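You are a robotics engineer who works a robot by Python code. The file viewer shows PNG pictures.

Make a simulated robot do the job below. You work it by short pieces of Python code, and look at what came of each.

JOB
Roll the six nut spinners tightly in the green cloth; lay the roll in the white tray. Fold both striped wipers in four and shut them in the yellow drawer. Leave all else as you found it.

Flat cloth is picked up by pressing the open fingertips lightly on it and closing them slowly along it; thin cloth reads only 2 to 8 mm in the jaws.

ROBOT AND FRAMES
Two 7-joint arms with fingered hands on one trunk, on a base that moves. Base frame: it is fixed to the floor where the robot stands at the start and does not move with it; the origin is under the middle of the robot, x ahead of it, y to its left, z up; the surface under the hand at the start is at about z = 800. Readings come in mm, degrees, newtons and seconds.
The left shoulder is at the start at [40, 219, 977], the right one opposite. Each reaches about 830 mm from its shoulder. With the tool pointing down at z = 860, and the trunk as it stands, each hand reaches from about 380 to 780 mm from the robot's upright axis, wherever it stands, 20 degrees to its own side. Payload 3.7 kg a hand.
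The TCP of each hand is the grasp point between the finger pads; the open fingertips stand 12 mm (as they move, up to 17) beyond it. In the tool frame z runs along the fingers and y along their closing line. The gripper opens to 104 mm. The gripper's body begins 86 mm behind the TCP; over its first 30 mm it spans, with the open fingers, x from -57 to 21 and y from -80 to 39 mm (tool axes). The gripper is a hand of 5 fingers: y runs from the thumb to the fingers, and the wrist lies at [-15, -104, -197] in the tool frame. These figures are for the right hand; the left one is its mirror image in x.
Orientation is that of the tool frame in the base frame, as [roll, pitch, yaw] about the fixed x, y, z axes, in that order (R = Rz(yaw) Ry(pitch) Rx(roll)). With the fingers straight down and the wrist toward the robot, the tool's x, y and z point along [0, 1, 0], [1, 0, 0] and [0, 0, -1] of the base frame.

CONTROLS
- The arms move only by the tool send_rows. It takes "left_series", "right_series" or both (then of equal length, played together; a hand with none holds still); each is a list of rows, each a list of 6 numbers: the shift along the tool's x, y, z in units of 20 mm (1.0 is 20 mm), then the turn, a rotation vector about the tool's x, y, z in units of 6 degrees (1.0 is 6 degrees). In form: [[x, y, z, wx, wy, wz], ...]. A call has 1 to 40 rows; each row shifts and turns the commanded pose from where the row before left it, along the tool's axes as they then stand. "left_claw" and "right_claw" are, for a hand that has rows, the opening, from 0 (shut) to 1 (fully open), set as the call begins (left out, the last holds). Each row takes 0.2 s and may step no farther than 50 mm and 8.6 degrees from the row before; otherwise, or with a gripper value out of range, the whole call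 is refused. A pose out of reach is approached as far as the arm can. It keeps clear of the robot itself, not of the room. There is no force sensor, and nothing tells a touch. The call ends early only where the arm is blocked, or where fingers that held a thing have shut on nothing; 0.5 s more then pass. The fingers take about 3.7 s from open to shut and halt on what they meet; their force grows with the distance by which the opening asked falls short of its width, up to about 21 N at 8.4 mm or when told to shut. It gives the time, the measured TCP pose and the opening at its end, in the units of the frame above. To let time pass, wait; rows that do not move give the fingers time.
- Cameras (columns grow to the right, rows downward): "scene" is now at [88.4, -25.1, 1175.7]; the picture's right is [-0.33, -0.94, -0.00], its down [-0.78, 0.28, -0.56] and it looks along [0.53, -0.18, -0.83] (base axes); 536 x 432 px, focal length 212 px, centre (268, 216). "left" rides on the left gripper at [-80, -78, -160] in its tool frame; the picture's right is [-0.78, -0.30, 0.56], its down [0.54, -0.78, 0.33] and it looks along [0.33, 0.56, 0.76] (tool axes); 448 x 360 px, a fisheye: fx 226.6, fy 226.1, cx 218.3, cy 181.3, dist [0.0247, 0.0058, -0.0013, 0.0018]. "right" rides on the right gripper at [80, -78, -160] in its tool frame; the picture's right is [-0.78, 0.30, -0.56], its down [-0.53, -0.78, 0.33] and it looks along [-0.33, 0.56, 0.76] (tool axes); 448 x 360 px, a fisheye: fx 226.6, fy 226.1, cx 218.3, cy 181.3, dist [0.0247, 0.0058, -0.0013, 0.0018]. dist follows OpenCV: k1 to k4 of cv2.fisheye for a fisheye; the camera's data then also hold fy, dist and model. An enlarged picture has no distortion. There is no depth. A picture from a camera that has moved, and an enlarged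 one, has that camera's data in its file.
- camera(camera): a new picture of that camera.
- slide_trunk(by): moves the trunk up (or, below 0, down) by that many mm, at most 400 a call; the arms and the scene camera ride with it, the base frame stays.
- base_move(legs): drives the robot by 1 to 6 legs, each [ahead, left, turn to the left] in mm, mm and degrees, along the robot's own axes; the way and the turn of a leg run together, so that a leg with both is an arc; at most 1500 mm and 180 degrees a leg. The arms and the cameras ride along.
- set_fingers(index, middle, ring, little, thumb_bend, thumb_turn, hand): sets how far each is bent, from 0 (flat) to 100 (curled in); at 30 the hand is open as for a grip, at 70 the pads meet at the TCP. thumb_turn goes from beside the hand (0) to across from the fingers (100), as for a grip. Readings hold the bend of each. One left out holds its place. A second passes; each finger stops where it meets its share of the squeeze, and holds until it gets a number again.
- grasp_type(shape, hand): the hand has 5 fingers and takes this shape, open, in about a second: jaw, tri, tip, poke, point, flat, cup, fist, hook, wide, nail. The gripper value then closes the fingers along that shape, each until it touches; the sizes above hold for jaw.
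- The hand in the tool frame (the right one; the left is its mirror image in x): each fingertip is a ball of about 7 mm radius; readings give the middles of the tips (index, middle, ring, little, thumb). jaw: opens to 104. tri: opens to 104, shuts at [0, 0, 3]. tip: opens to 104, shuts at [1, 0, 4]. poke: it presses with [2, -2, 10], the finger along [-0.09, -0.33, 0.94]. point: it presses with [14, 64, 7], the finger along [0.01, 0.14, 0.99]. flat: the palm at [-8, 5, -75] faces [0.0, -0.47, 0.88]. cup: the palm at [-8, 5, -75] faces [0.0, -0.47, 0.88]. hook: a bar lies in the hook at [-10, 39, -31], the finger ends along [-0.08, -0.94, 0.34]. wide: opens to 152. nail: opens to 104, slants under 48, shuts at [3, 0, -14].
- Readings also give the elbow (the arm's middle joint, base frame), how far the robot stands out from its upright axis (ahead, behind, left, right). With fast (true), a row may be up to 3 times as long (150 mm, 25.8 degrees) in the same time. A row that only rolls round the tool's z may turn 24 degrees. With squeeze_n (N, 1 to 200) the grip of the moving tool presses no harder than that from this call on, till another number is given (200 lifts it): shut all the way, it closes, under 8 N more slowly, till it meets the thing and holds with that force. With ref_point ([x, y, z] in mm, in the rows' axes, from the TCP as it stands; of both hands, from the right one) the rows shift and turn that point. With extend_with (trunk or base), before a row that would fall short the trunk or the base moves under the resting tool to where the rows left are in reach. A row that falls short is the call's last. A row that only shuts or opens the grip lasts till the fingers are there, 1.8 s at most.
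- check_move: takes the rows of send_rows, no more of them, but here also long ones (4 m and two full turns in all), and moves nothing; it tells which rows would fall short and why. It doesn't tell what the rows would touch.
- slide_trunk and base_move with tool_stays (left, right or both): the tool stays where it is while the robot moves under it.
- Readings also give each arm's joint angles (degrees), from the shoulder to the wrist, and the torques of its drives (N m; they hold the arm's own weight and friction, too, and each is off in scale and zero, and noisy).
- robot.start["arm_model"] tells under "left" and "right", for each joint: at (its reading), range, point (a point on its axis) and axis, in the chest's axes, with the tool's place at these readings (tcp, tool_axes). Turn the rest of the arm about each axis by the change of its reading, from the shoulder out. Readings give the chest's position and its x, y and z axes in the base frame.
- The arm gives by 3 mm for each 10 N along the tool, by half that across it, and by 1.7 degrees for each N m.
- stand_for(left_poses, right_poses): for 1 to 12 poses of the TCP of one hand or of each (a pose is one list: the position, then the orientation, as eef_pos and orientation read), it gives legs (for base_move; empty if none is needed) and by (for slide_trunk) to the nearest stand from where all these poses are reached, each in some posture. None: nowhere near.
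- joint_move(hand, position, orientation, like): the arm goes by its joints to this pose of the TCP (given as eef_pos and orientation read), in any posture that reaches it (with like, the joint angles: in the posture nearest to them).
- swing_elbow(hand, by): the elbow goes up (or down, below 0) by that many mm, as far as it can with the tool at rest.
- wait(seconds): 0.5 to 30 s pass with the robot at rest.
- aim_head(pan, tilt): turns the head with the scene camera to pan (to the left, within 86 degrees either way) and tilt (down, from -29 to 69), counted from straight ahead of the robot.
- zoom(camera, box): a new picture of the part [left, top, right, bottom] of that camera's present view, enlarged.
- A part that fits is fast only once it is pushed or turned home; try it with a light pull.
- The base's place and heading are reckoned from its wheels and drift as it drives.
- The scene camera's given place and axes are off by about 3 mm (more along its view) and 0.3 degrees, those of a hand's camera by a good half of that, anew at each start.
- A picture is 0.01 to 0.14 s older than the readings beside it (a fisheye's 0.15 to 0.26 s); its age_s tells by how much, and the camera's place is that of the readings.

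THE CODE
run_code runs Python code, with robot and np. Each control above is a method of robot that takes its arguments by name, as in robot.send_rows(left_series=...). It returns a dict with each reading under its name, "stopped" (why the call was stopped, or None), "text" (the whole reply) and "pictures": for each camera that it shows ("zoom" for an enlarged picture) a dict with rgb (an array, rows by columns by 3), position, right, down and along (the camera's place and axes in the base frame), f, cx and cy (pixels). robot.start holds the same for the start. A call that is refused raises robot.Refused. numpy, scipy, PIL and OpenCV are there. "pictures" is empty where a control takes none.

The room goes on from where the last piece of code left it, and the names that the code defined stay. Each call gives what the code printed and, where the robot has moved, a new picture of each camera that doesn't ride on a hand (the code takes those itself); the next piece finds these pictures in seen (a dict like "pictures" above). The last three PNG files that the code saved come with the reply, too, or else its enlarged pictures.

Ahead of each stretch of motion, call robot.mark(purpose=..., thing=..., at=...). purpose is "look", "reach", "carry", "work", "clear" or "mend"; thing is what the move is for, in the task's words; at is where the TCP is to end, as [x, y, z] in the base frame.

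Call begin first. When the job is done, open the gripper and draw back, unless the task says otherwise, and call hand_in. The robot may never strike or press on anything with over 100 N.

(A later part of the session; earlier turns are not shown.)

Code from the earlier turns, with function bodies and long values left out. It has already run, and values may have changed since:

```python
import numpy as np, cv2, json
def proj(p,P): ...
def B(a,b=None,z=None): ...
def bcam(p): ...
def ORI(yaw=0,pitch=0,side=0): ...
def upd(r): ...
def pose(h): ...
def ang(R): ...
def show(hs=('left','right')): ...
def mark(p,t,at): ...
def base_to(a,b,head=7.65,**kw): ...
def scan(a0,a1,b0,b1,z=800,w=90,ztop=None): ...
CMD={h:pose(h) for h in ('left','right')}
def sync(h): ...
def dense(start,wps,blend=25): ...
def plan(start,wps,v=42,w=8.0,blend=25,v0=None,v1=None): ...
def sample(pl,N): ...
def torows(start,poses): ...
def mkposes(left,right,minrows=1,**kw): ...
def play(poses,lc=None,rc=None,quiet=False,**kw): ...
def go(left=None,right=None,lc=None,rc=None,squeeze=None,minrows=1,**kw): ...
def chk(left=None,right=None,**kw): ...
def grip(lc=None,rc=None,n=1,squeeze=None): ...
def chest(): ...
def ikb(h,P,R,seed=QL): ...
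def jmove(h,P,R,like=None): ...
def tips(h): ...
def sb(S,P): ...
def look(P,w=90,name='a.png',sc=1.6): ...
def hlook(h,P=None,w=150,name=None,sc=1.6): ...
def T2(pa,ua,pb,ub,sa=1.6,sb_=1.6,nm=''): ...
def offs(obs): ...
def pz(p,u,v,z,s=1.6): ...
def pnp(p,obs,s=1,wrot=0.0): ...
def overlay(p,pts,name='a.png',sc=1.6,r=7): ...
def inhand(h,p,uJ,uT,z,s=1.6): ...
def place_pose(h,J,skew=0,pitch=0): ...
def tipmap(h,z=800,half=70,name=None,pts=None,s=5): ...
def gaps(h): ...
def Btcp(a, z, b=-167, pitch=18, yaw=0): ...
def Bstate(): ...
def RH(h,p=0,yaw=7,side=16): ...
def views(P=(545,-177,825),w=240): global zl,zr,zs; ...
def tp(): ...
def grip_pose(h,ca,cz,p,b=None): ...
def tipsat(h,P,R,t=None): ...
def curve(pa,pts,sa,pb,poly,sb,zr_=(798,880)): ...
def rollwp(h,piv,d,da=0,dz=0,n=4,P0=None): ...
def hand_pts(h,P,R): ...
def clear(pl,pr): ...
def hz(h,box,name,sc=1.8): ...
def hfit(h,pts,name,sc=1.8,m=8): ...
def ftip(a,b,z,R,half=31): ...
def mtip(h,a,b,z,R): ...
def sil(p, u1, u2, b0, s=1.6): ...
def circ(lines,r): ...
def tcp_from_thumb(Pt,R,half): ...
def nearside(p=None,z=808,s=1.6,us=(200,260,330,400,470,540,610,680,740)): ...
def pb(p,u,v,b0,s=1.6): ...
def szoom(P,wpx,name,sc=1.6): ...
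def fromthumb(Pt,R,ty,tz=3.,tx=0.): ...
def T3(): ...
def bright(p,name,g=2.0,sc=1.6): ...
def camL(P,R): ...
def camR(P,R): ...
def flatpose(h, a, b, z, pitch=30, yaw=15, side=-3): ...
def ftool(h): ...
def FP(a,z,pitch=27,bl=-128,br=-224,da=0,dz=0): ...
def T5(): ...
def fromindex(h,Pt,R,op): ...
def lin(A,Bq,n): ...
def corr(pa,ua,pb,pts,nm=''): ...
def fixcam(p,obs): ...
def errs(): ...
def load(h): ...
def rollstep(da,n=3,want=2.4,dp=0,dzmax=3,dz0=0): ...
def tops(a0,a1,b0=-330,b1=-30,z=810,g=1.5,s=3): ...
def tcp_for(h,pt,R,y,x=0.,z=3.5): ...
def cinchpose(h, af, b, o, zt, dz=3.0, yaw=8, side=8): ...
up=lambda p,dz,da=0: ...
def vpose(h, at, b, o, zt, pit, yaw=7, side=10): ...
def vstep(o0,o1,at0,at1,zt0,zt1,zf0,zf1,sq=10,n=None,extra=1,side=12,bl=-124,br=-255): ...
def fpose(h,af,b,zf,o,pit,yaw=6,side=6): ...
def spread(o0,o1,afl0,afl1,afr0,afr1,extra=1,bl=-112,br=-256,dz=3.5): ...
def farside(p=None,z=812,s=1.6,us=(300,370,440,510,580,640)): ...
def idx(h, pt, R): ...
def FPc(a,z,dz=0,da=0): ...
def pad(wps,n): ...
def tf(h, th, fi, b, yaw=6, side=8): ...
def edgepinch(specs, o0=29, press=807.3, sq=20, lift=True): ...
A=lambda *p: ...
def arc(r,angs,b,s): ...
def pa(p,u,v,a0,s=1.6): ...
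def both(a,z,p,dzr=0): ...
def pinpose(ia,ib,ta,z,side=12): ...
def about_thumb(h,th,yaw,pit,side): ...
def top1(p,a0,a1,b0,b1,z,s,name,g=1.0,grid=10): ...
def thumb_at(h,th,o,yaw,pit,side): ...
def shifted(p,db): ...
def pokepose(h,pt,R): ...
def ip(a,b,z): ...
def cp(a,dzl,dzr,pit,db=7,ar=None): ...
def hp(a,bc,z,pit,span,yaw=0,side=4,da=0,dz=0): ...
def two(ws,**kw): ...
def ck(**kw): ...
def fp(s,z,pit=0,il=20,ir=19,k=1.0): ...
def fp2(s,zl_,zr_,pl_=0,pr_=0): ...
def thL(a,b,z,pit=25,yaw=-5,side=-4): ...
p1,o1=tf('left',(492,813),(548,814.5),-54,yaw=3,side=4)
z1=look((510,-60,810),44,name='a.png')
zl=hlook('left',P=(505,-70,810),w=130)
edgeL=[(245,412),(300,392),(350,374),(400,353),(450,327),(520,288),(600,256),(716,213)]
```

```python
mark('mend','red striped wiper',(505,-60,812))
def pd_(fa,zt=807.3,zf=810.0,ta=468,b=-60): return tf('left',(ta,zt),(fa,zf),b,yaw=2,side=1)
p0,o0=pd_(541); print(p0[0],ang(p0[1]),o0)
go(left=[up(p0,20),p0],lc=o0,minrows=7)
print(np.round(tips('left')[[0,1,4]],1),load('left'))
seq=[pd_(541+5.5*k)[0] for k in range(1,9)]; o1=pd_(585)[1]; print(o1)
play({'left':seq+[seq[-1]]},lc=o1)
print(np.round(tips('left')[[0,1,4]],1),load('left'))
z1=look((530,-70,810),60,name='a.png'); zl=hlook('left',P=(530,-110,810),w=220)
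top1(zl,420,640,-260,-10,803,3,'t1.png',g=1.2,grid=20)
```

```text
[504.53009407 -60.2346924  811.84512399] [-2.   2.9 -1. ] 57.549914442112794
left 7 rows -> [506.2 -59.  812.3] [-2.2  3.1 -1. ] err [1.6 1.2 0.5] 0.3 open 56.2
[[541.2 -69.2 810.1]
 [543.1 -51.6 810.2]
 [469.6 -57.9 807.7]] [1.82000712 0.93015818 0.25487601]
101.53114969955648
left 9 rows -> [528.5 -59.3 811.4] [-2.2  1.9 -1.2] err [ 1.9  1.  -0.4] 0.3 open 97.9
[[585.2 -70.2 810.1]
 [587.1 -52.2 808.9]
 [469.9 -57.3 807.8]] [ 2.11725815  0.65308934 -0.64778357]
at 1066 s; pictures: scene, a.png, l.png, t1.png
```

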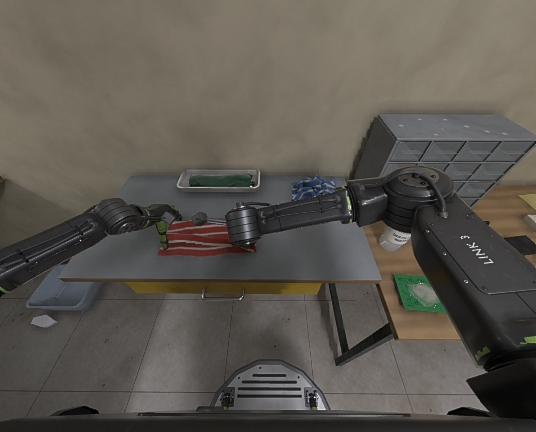

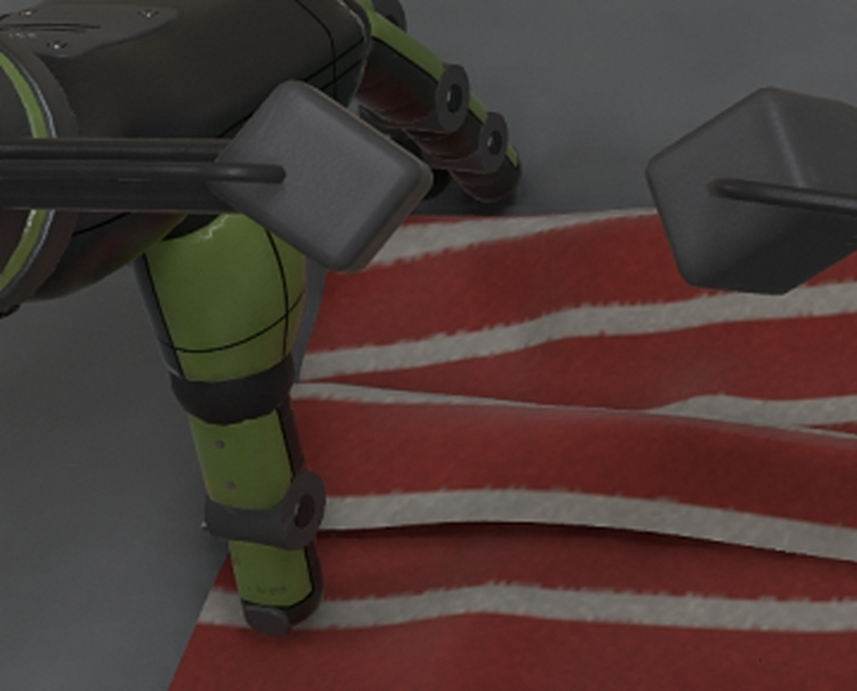

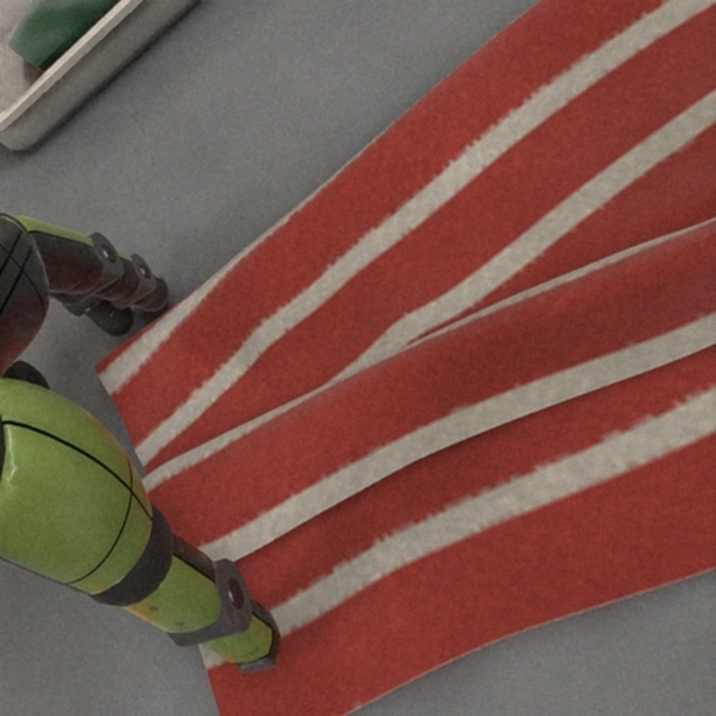

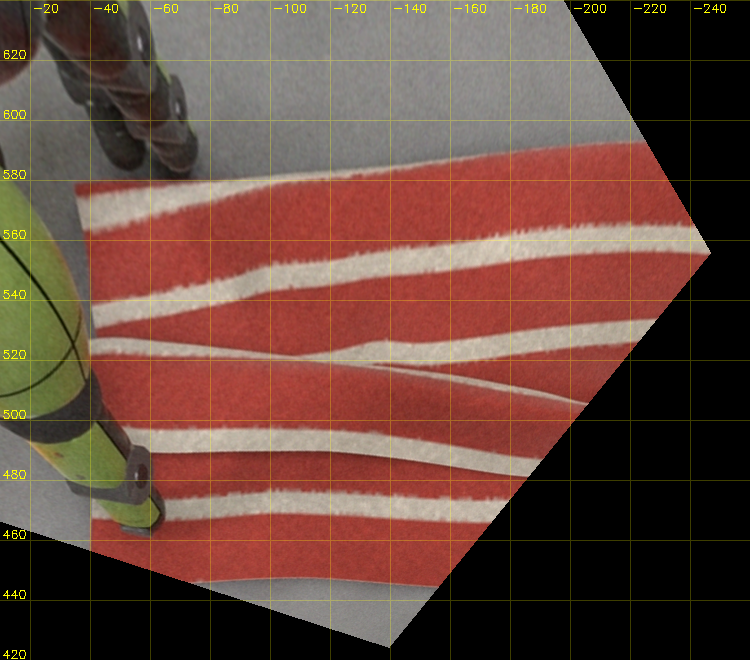

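```python
p0,o0=pd_(542,805.5,807.8)
pc=CMD['left']
go(left=[up(pc,16),up(p0,20)],lc=o0,minrows=7)
go(left=[p0],minrows=2)
print(np.round(tips('left')[[0,1,4]],1),load('left'))
seq=[pd_(542+5.5*k,805.5,807.8)[0] for k in range(1,6)]; o1=pd_(571)[1]; print(o1)
play({'left':seq+[seq[-1]]},lc=o1)
print(np.round(tips('left')[[0,1,4]],1),load('left'))
z1=look((530,-70,810),60,name='a.png'); zl=hlook('left',P=(530,-110,810),w=220)
top1(zl,420,640,-260,-10,803,3,'t1.png',g=1.2,grid=20)
```

```text
left 7 rows -> [506.3 -59.2 830. ] [-2.2  2.5 -1.1] err [1.3 1.  0.2] 0.2 open 58.1
left 2 rows -> [506.5 -59.6 812. ] [-2.2  2.5 -1.2] err [1.4 0.7 2.2] 0.3 open 58.5
[[542.4 -70.1 809.9]
 [542.9 -51.4 809.2]
 [469.5 -57.4 807.4]] [1.62926531 0.38207987 1.95389304]
87.53538227230489
left 6 rows -> [521.  -60.  811.6] [-2.2  1.9 -1.3] err [2.1 0.3 1.8] 0.4 open 82.3
[[565.3 -71.2 809.4]
 [566.8 -52.7 808.5]
 [471.  -57.8 807.2]] [ 2.3098273  -0.04678756  1.55231313]
at 1070 s; pictures: scene, a.png, l.png, t1.png
```

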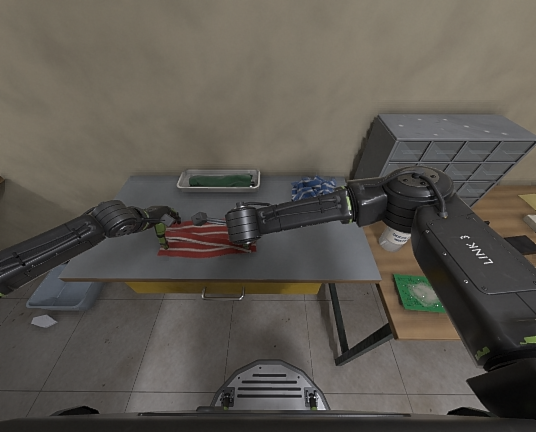

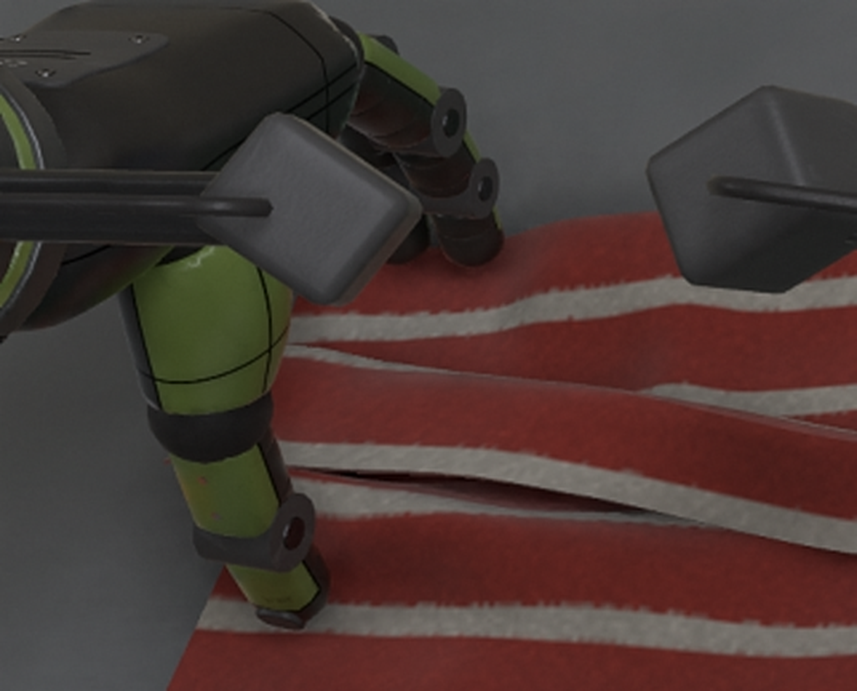

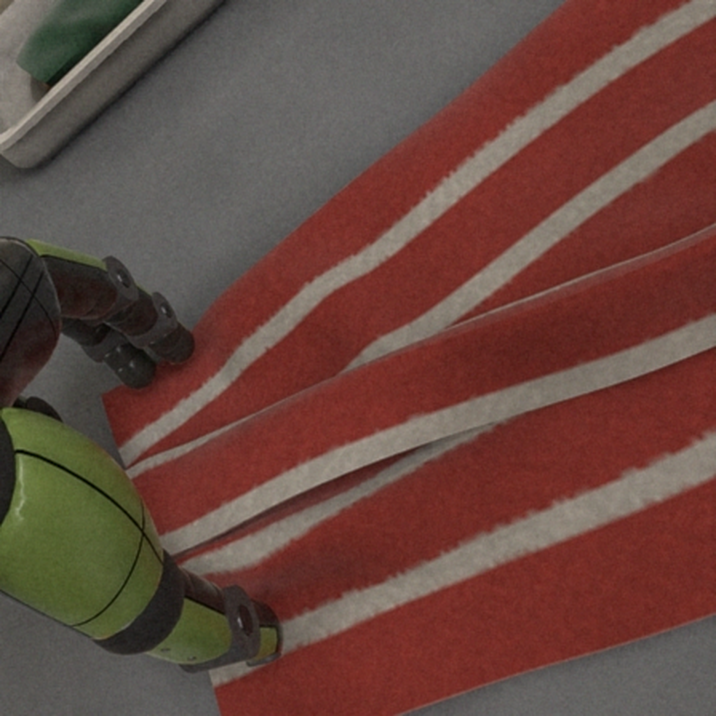

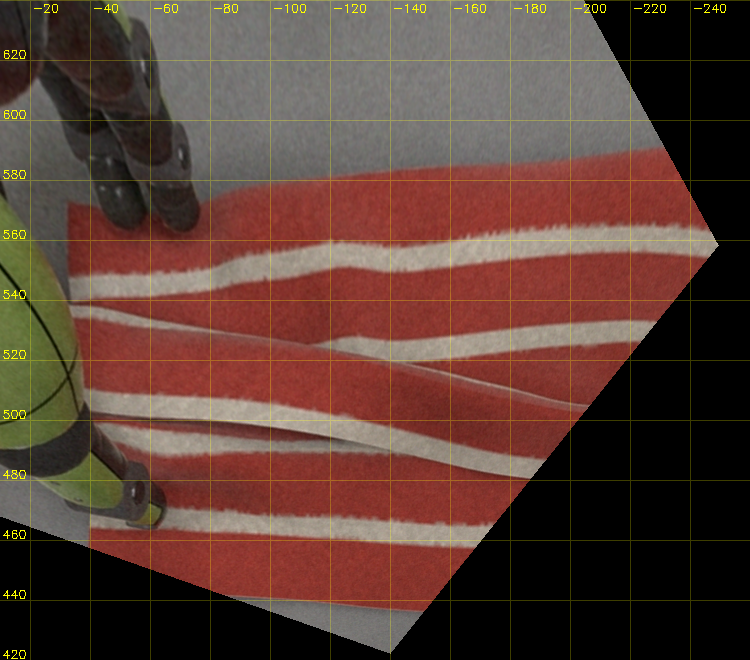

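```python
mark('reach','red striped wiper',(575,-305,835))
pc=CMD['left']
pL=(A(566,-58,842),ORI(4,0,-2)); pR=(A(576,-306,842),ORI(-4,0,2))
go(left=[up(pc,18),pL],right=[(A(520,-305,850),ORI(-6,0,3)),pR],lc=38,rc=38,minrows=8)
zl=hlook('left',P=(540,-110,810),w=220); zr=hlook('right',P=(540,-260,810),w=220)
top1(zl,420,640,-260,-10,803,3,'t1.png',g=1.2,grid=20); top1(shifted(zr,-9),420,640,-360,-110,803,3,'t2.png',g=1.3,grid=20)
zs=look((540,-185,815),180)
```

```text
STOPPED: stopped in row 4 (left hand): the held thing left the tool; the commanded pose is now the measured one
left 8 rows -> [535.6 -58.8 831.7] [-0.1  1.3 -1.4] err [0. 0. 0.] 0.0 open 37.1
right 8 rows -> [ 526.2 -303.3  846.1] [-5.9 -0.1  2.8] err [0. 0. 0.] 0.0 open 37.8
at 1072 s; pictures: scene, t1.png, t2.png, a.png
```

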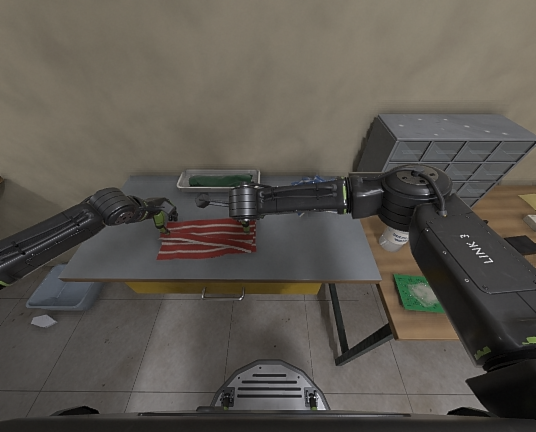

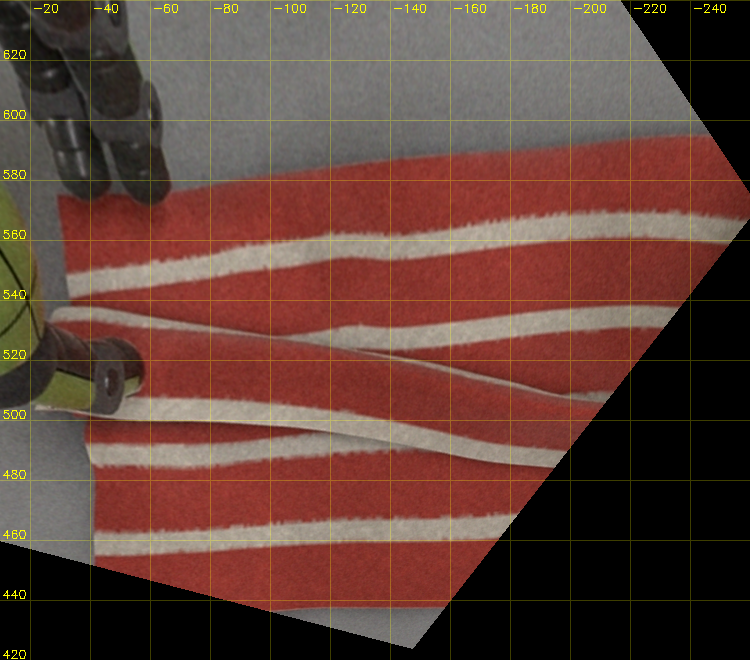

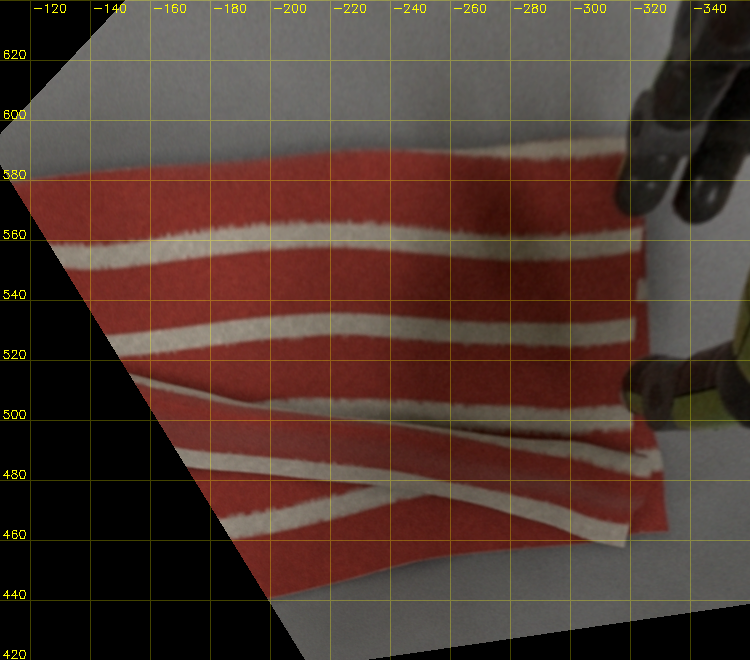

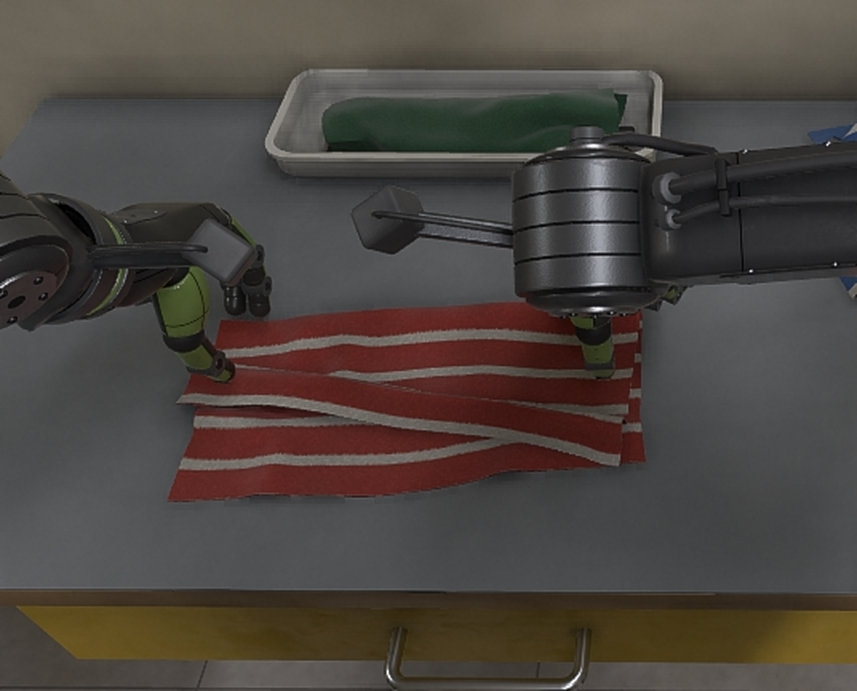

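```python
print('right frame: top corner',pz(zr,*(proj(zr,B((458,-309,803)))*1.6),803))
mark('work','red striped wiper',(497,-297,811))
def pr_(fa,zt=805.8,zf=807.5,ta=474,b=-296): return tf('right',(ta,zt),(fa,zf),b,yaw=0,side=0)
p0,o0=pr_(522); print(p0[0],ang(p0[1]),o0)
go(right=[up(p0,24),p0],rc=o0,minrows=5)
print(np.round(tips('right')[[0,1,4]],1),load('right'))
seq=[pr_(522+5.5*k)[0] for k in range(1,7)]; o1=pr_(557)[1]; print(o1)
play({'right':seq+[seq[-1]]},rc=o1)
print(np.round(tips('right')[[0,1,4]],1),load('right'))
zr=hlook('right',P=(520,-260,810),w=220)
top1(shifted(zr,-9),420,640,-360,-110,803,3,'t2.png',g=1.3,grid=20)
z1=look((505,-45,810),40,name='a.png'); zl=hlook('left',P=(500,-45,810),w=110)
```

```text
right frame: top corner [ 458.0036865  -308.99843874  803.        ]
[ 498.30905185 -296.1         809.84463382] [0.  3.2 0. ] 32.530094732365455
right 5 rows -> [ 497.6 -296.   812.4] [0.1 3.2 0.2] err [-0.7  0.1  2.6] 0.3 open 34.3
[[ 520.7 -286.8  809.9]
 [ 520.5 -304.5  809.5]
 [ 474.1 -296.2  808.7]] [-0.18118238  0.02082247  2.35536618]
67.51740781306052
right 7 rows -> [ 515.4 -295.7  811.8] [0.1 1.7 0.2] err [0.5 0.4 2. ] 0.3 open 69.4
[[ 556.6 -286.3  809.6]
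 [ 555.4 -304.1  809.8]
 [ 469.9 -295.9  807.6]] [1.03061092 0.25474626 1.75188732]
at 1075 s; pictures: scene, t2.png, a.png, l.png
```

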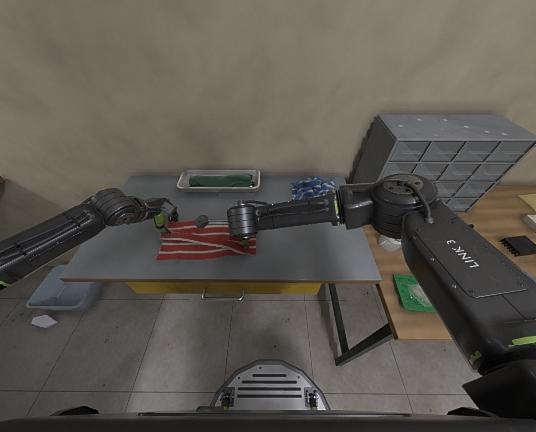

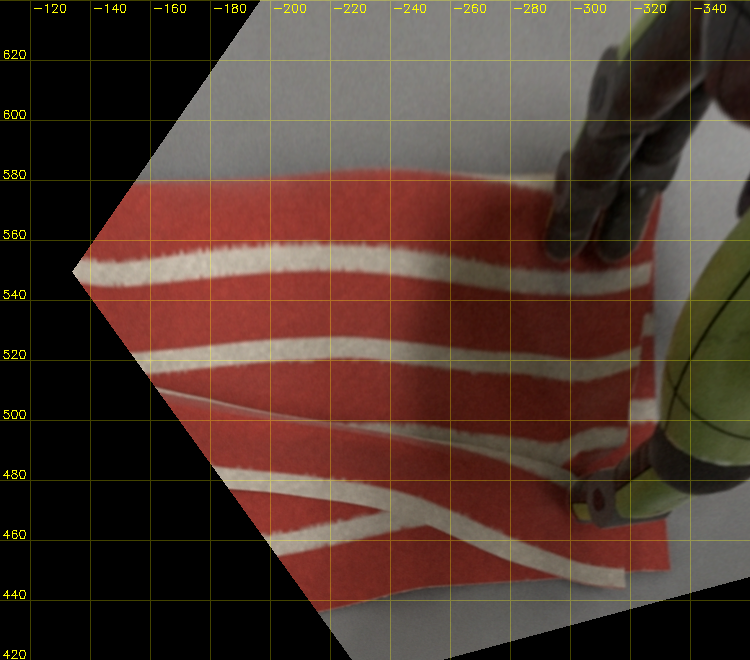

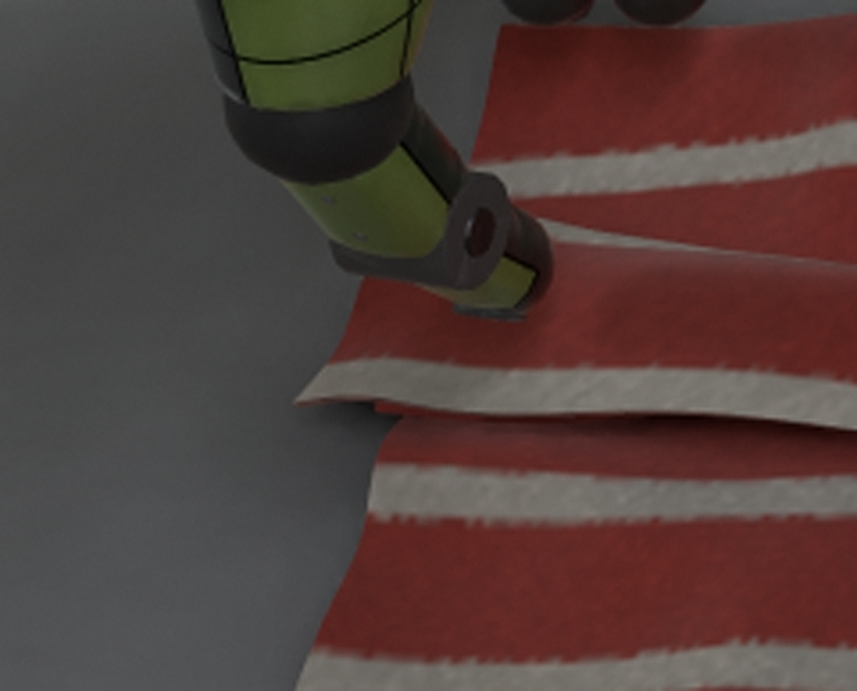

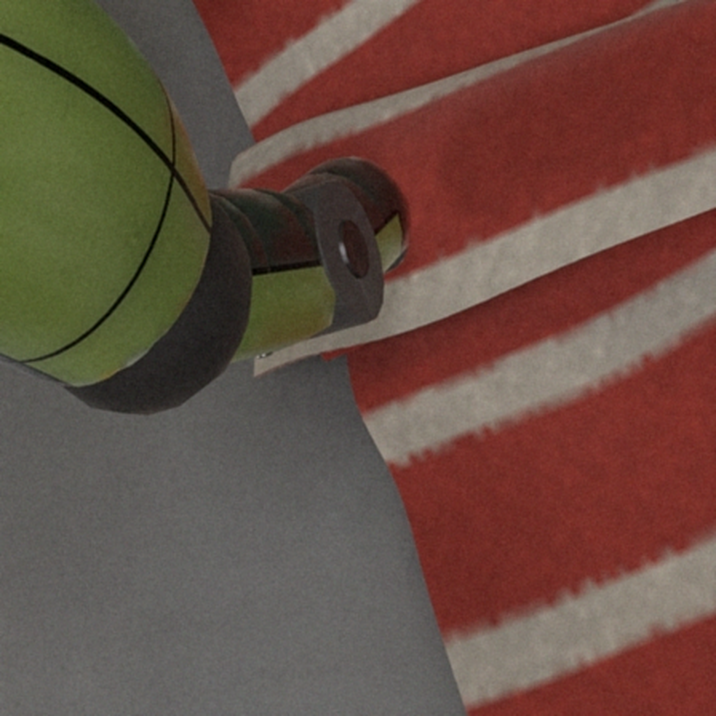

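```python
mark('reach','red striped wiper',(572,-296,811))
def lp(h,fa,ta,b,zt=807.3,zf=807.0,yaw=0): return tf(h,(ta,zt),(fa,zf),b,yaw=yaw,side=0)
taL,taR=546,552
pL,oL=lp('left',taL+44,taL,-54); pR,oR=lp('right',taR+44,taR,-296)
pc=CMD['right']
go(left=[up(pL,26),pL],right=[up(pc,26),up(pR,28),pR],lc=oL,rc=oR,minrows=9)
print(np.round(tips('left')[[0,1,4]],1),load('left')); print(np.round(tips('right')[[0,1,4]],1),load('right'))
zl=hlook('left',P=(565,-60,810),w=120); zr=hlook('right',P=(570,-290,810),w=120)
```

```text
left 9 rows -> [567.7 -54.7 811.9] [-0.2  1.1 -0.1] err [-0.5 -0.4  1.6] 0.3 open 29.2
right 9 rows -> [ 574.4 -295.7  811.9] [ 0.2  1.  -0.1] err [0.  0.4 1.6] 0.2 open 26.9
[[590.2 -64.  808.4]
 [588.8 -45.8 809.6]
 [544.9 -54.7 808.2]] [-0.26937327 -0.65631623  1.35043019]
[[ 595.4 -287.7  808. ]
 [ 596.3 -304.2  808.5]
 [ 552.5 -297.3  808.8]] [0.50241836 0.29683596 1.35043019]
at 1077 s; pictures: scene, l.png, r.png
```

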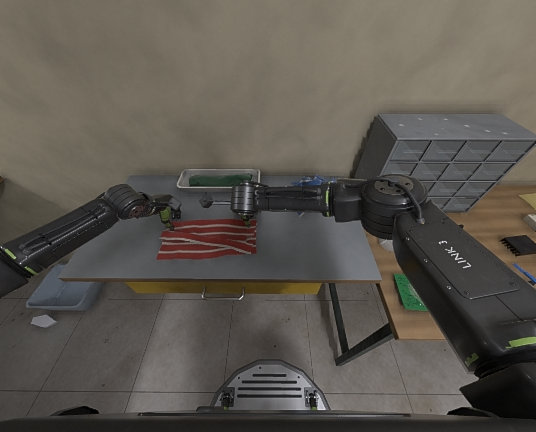

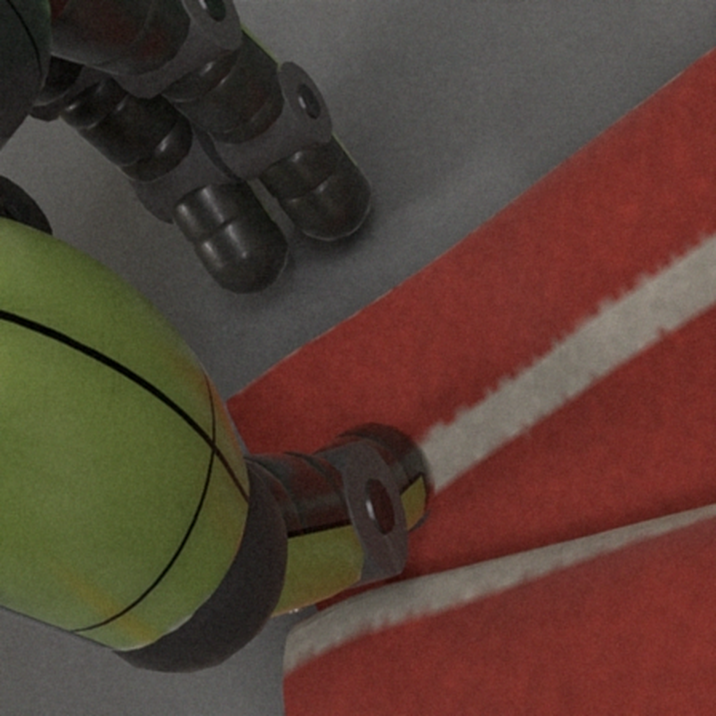

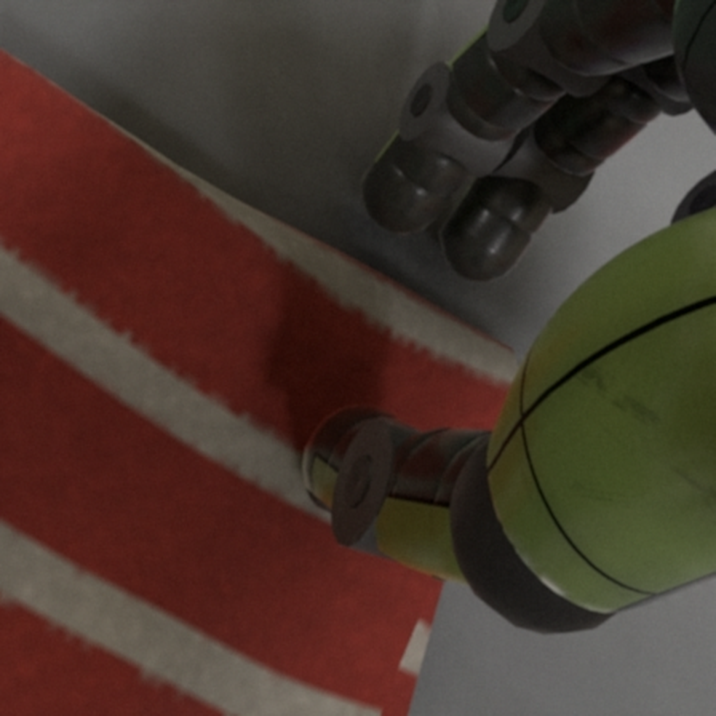

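```python
mark('work','red striped wiper',(558,-296,811))
sL=[lp('left',taL+1+44-5.5*k,taL+1,-54,zf=806.8)[0] for k in range(1,6)]; sR=[lp('right',taR+1+44-5.5*k,taR+1,-296,zf=806.8)[0] for k in range(1,6)]
sL=[(p[0],pL[1]) for p in sL]; sR=[(p[0],pR[1]) for p in sR]
play({'left':sL+[sL[-1]]*3,'right':sR+[sR[-1]]*3},lc=0,rc=0,squeeze_n=20)
print(gaps('left'),gaps('right'),load('left'),load('right'))
zl=hlook('left',P=(555,-60,810),w=120); zr=hlook('right',P=(560,-290,810),w=120)
```

```text
left 8 rows -> [555.3 -55.  812.5] [-0.1  1.1 -0.2] err [-0.  -0.7  2.3] 0.3 open 0.0
right 8 rows -> [ 561.7 -294.6  811.4] [0.1 1.  0. ] err [0.  1.5 1.2] 0.2 open 0.0
(array([13.9, 14. ]), [[-11.8, 1.1, 3.6], [4.8, 7.0, 5.2], [0.0, -6.1, 4.5]]) (array([ 8.7, 12.8]), [[6.4, -2.1, 1.9], [-8.2, 3.0, 5.1], [-0.7, -7.1, 2.7]]) [ 0.1718661  -1.0144354   2.05155999] [0.53536776 1.40612924 0.95155999]
at 1080 s; pictures: scene, l.png, r.png
```

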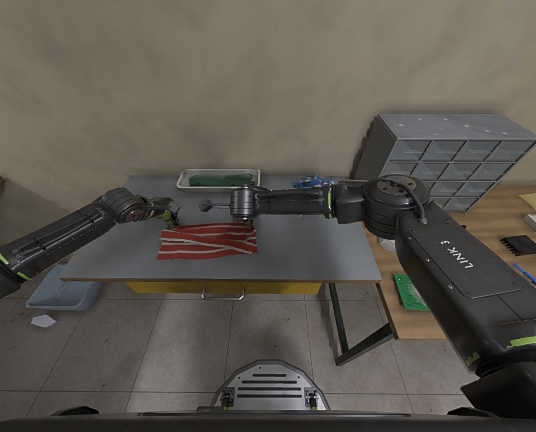

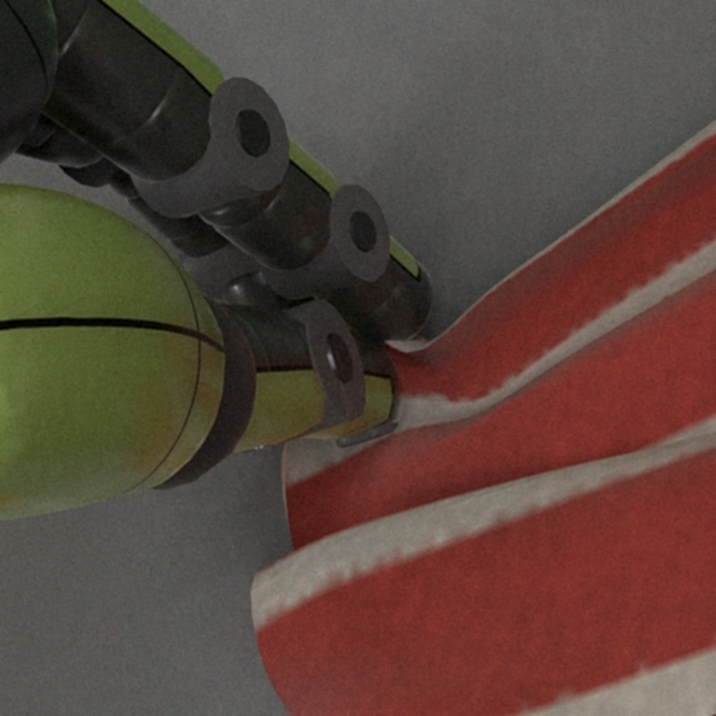

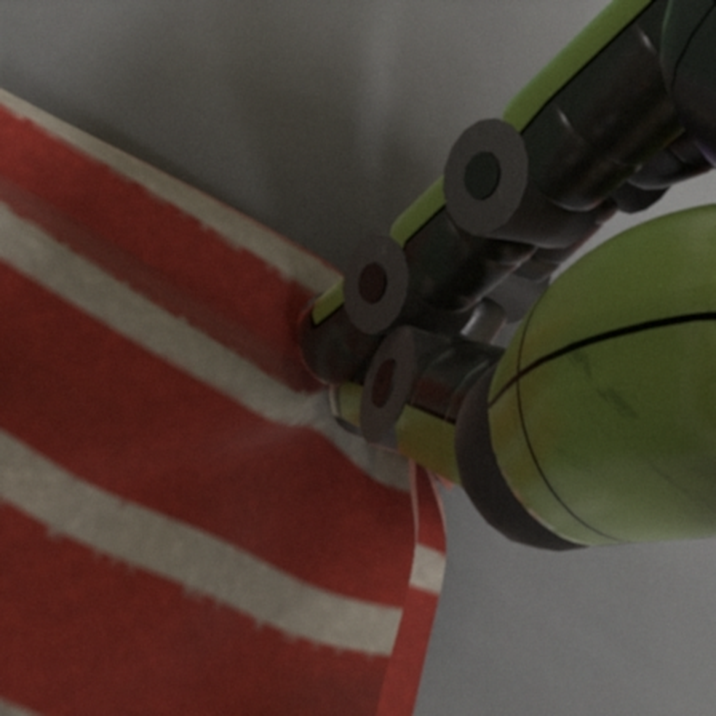

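```python
mark('work','red striped wiper',(560,-298,880))
def hq(a,z,pit=0,bl=-54,br=-297,dar=6,yaw=0,side=1): return (A(a,bl,z),ORI(yaw,pit,-side)),(A(a+dar,br,z),ORI(yaw,pit,side))
go(**two([hq(552,870)]),minrows=5)
print(gaps('left')[0],gaps('right')[0],load('left'),load('right'))
zl=hlook('left',P=(550,-100,850),w=220); zr=hlook('right',P=(555,-270,850),w=170); zs=look((540,-185,835),180)
```

```text
left 5 rows -> [551.1 -54.2 870.3] [-0.1 -0.1 -0.8] err [-0.9 -0.2  0.3] 0.2 open 0.0
right 5 rows -> [ 558.1 -296.5  870.4] [ 0.1 -0.   1. ] err [0.1 0.5 0.4] 0.1 open 0.0
[13.2 12.4] [ 9.8 12.4] [-0.71622157 -0.54379369  0.1       ] [0.59226435 0.36679027 0.2       ]
at 1082 s; pictures: scene, l.png, r.png, a.png
```

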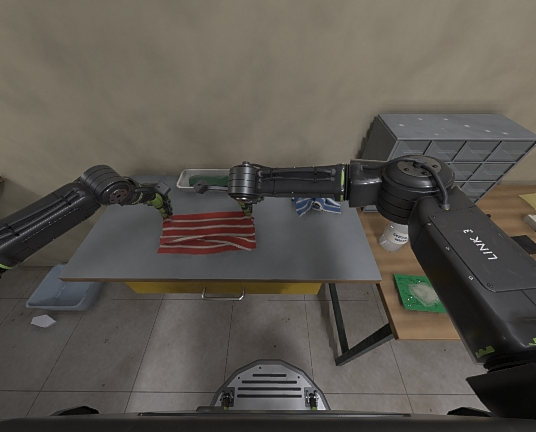

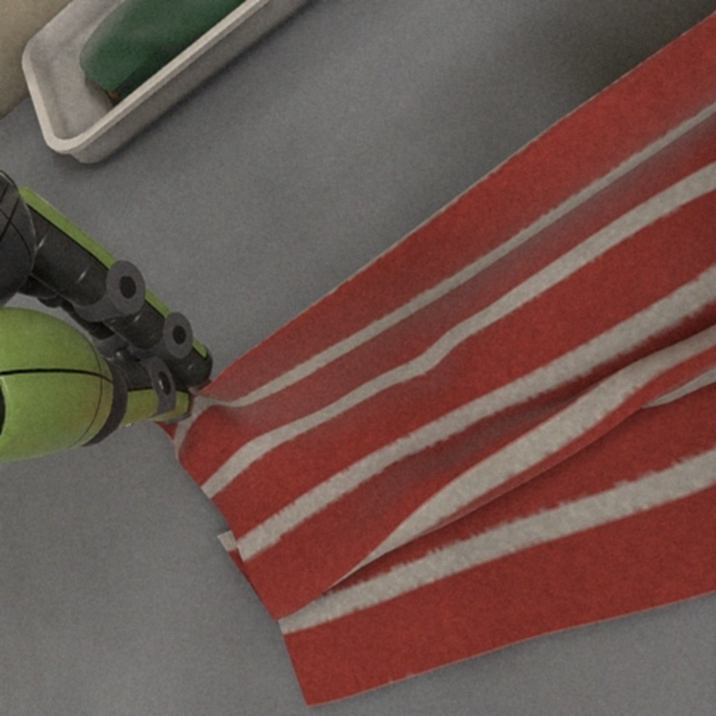

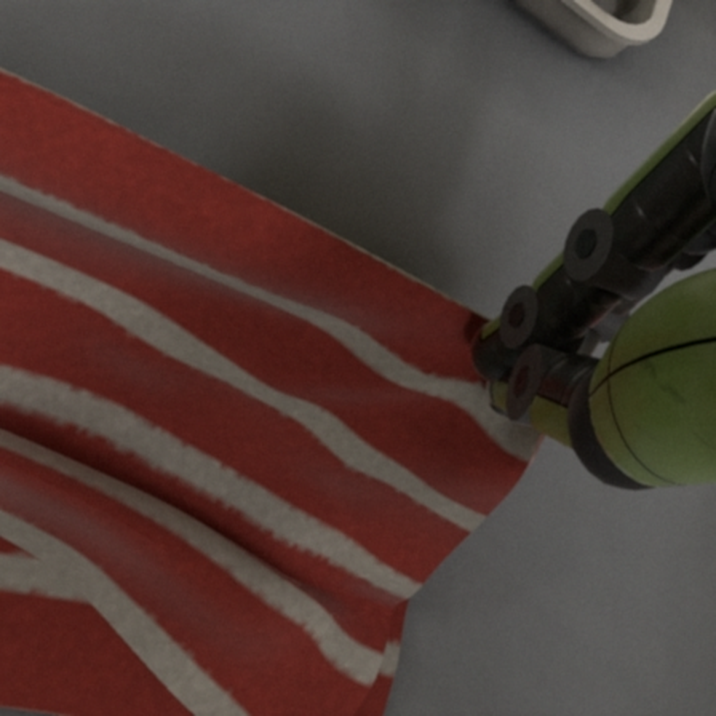

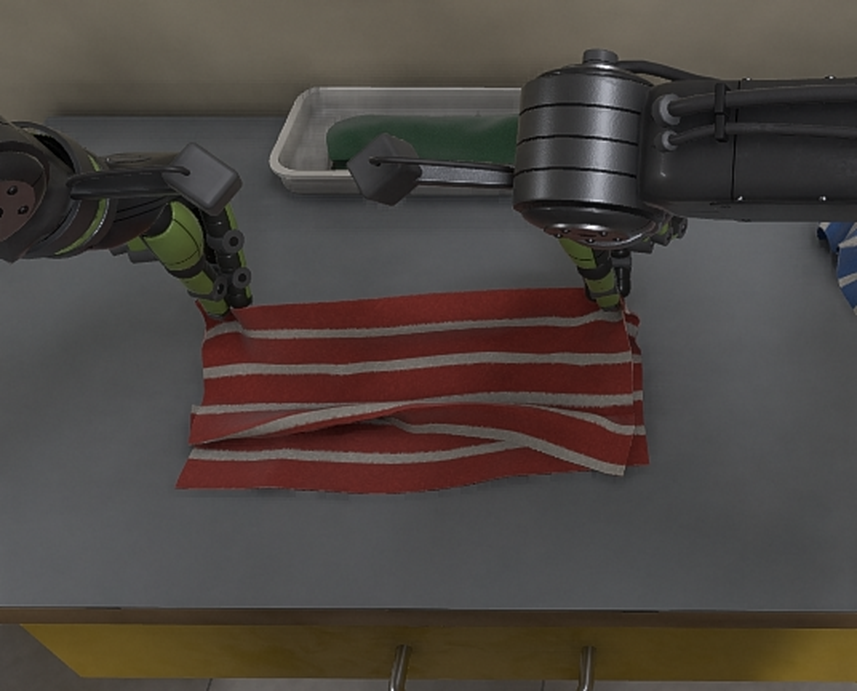

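```python
go(**two([hq(560,940,dar=3),hq(590,992,dar=0,bl=-53)]),minrows=7)
print(gaps('left')[0],gaps('right')[0],load('left'),load('right'))
zl=hlook('left',P=(590,-130,900),w=240); zr=hlook('right',P=(590,-230,900),w=240); zs=look((590,-180,900),170)
```

```text
left 7 rows -> [589.5 -53.1 992.2] [-0.1 -0.1 -0.7] err [-0.5 -0.1  0.2] 0.3 open 0.0
right 7 rows -> [ 589.8 -296.6  992.6] [ 0.1 -0.   0.9] err [-0.2  0.4  0.6] 0.2 open 0.0
[13.2 12.4] [ 9.8 12.4] [-3.28188849e-01 -4.44273989e-01  4.54636329e-14] [0.2585939 0.2502892 0.4      ]
at 1085 s; pictures: scene, l.png, r.png, a.png
```

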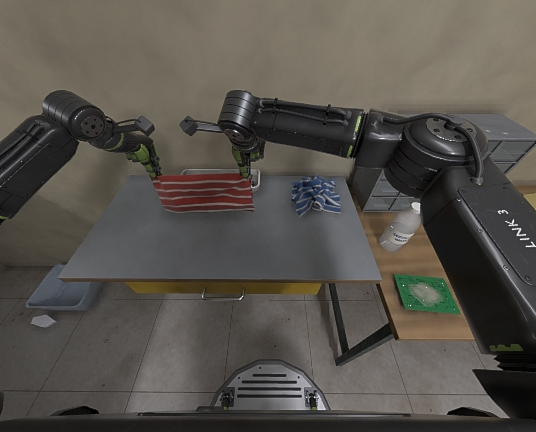

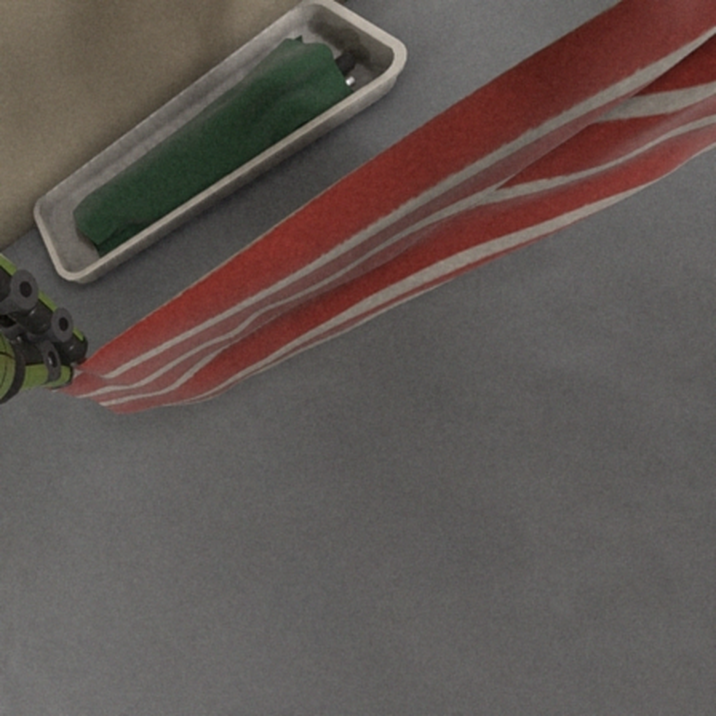

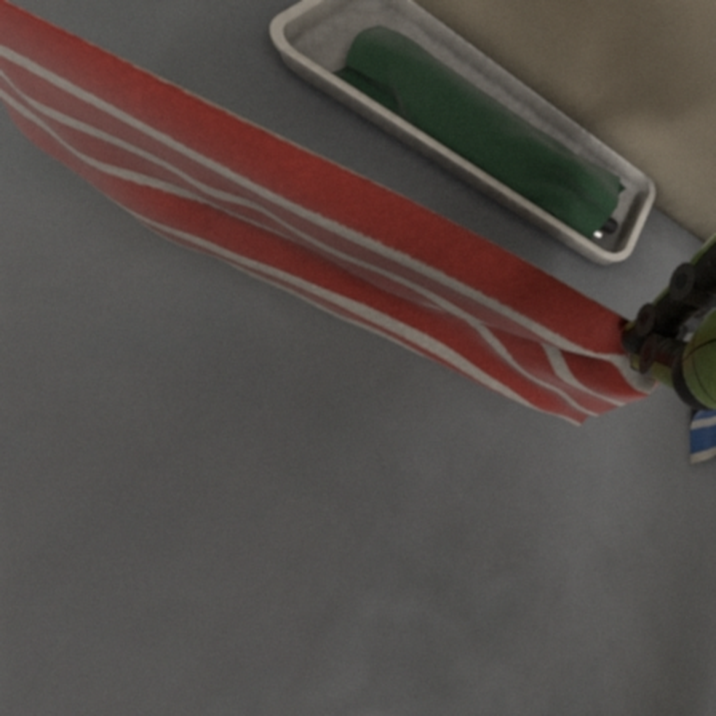

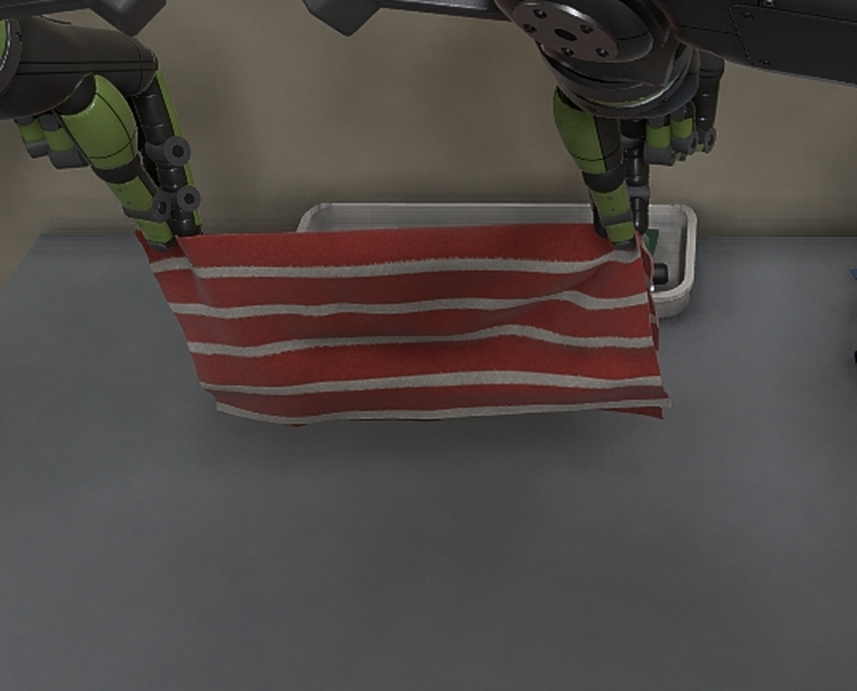

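```python
q=lambda a,z,p: hq(a,z,p,bl=-53,br=-297,dar=0)
ws=[q(625,972,0),q(612,950,2),q(560,905,8),q(490,848,18),q(450,828,24),q(418,819,26)]
ck(**two(ws))
mark('work','red striped wiper',ws[-1][1][0])
go(**two(ws),minrows=18)
print(gaps('left')[0],gaps('right')[0],load('left'),load('right')); print(np.round(tips('left')[[0,1,4]],1),np.round(tips('right')[[0,1,4]],1))
zl=hlook('left',P=(480,-130,805),w=240); zr=hlook('right',P=(480,-230,805),w=240); zs=look((490,-180,810),180)
```

```text
8 every row is in reach
left 18 rows -> [417.7 -53.4 820.5] [-0.3 26.1 -1.1] err [-0.3 -0.4  1.5] 0.3 open 0.0
right 18 rows -> [ 417.1 -296.9  819.8] [ 0.4 25.8  0.7] err [-0.9  0.1  0.8] 0.4 open 0.0
[13.7 12.4] [ 8.9 13.2] [-0.08846877 -0.68142634  1.3       ] [-0.40698792  0.03383609  0.6       ]
[[419.8 -65.7 818.5]
 [426.6 -47.6 819. ]
 [416.1 -53.  815.2]] [[ 414.4 -289.2  816.3]
 [ 422.3 -306.2  815.7]
 [ 412.6 -297.5  813.6]]
at 1089 s; pictures: scene, l.png, r.png, a.png
```

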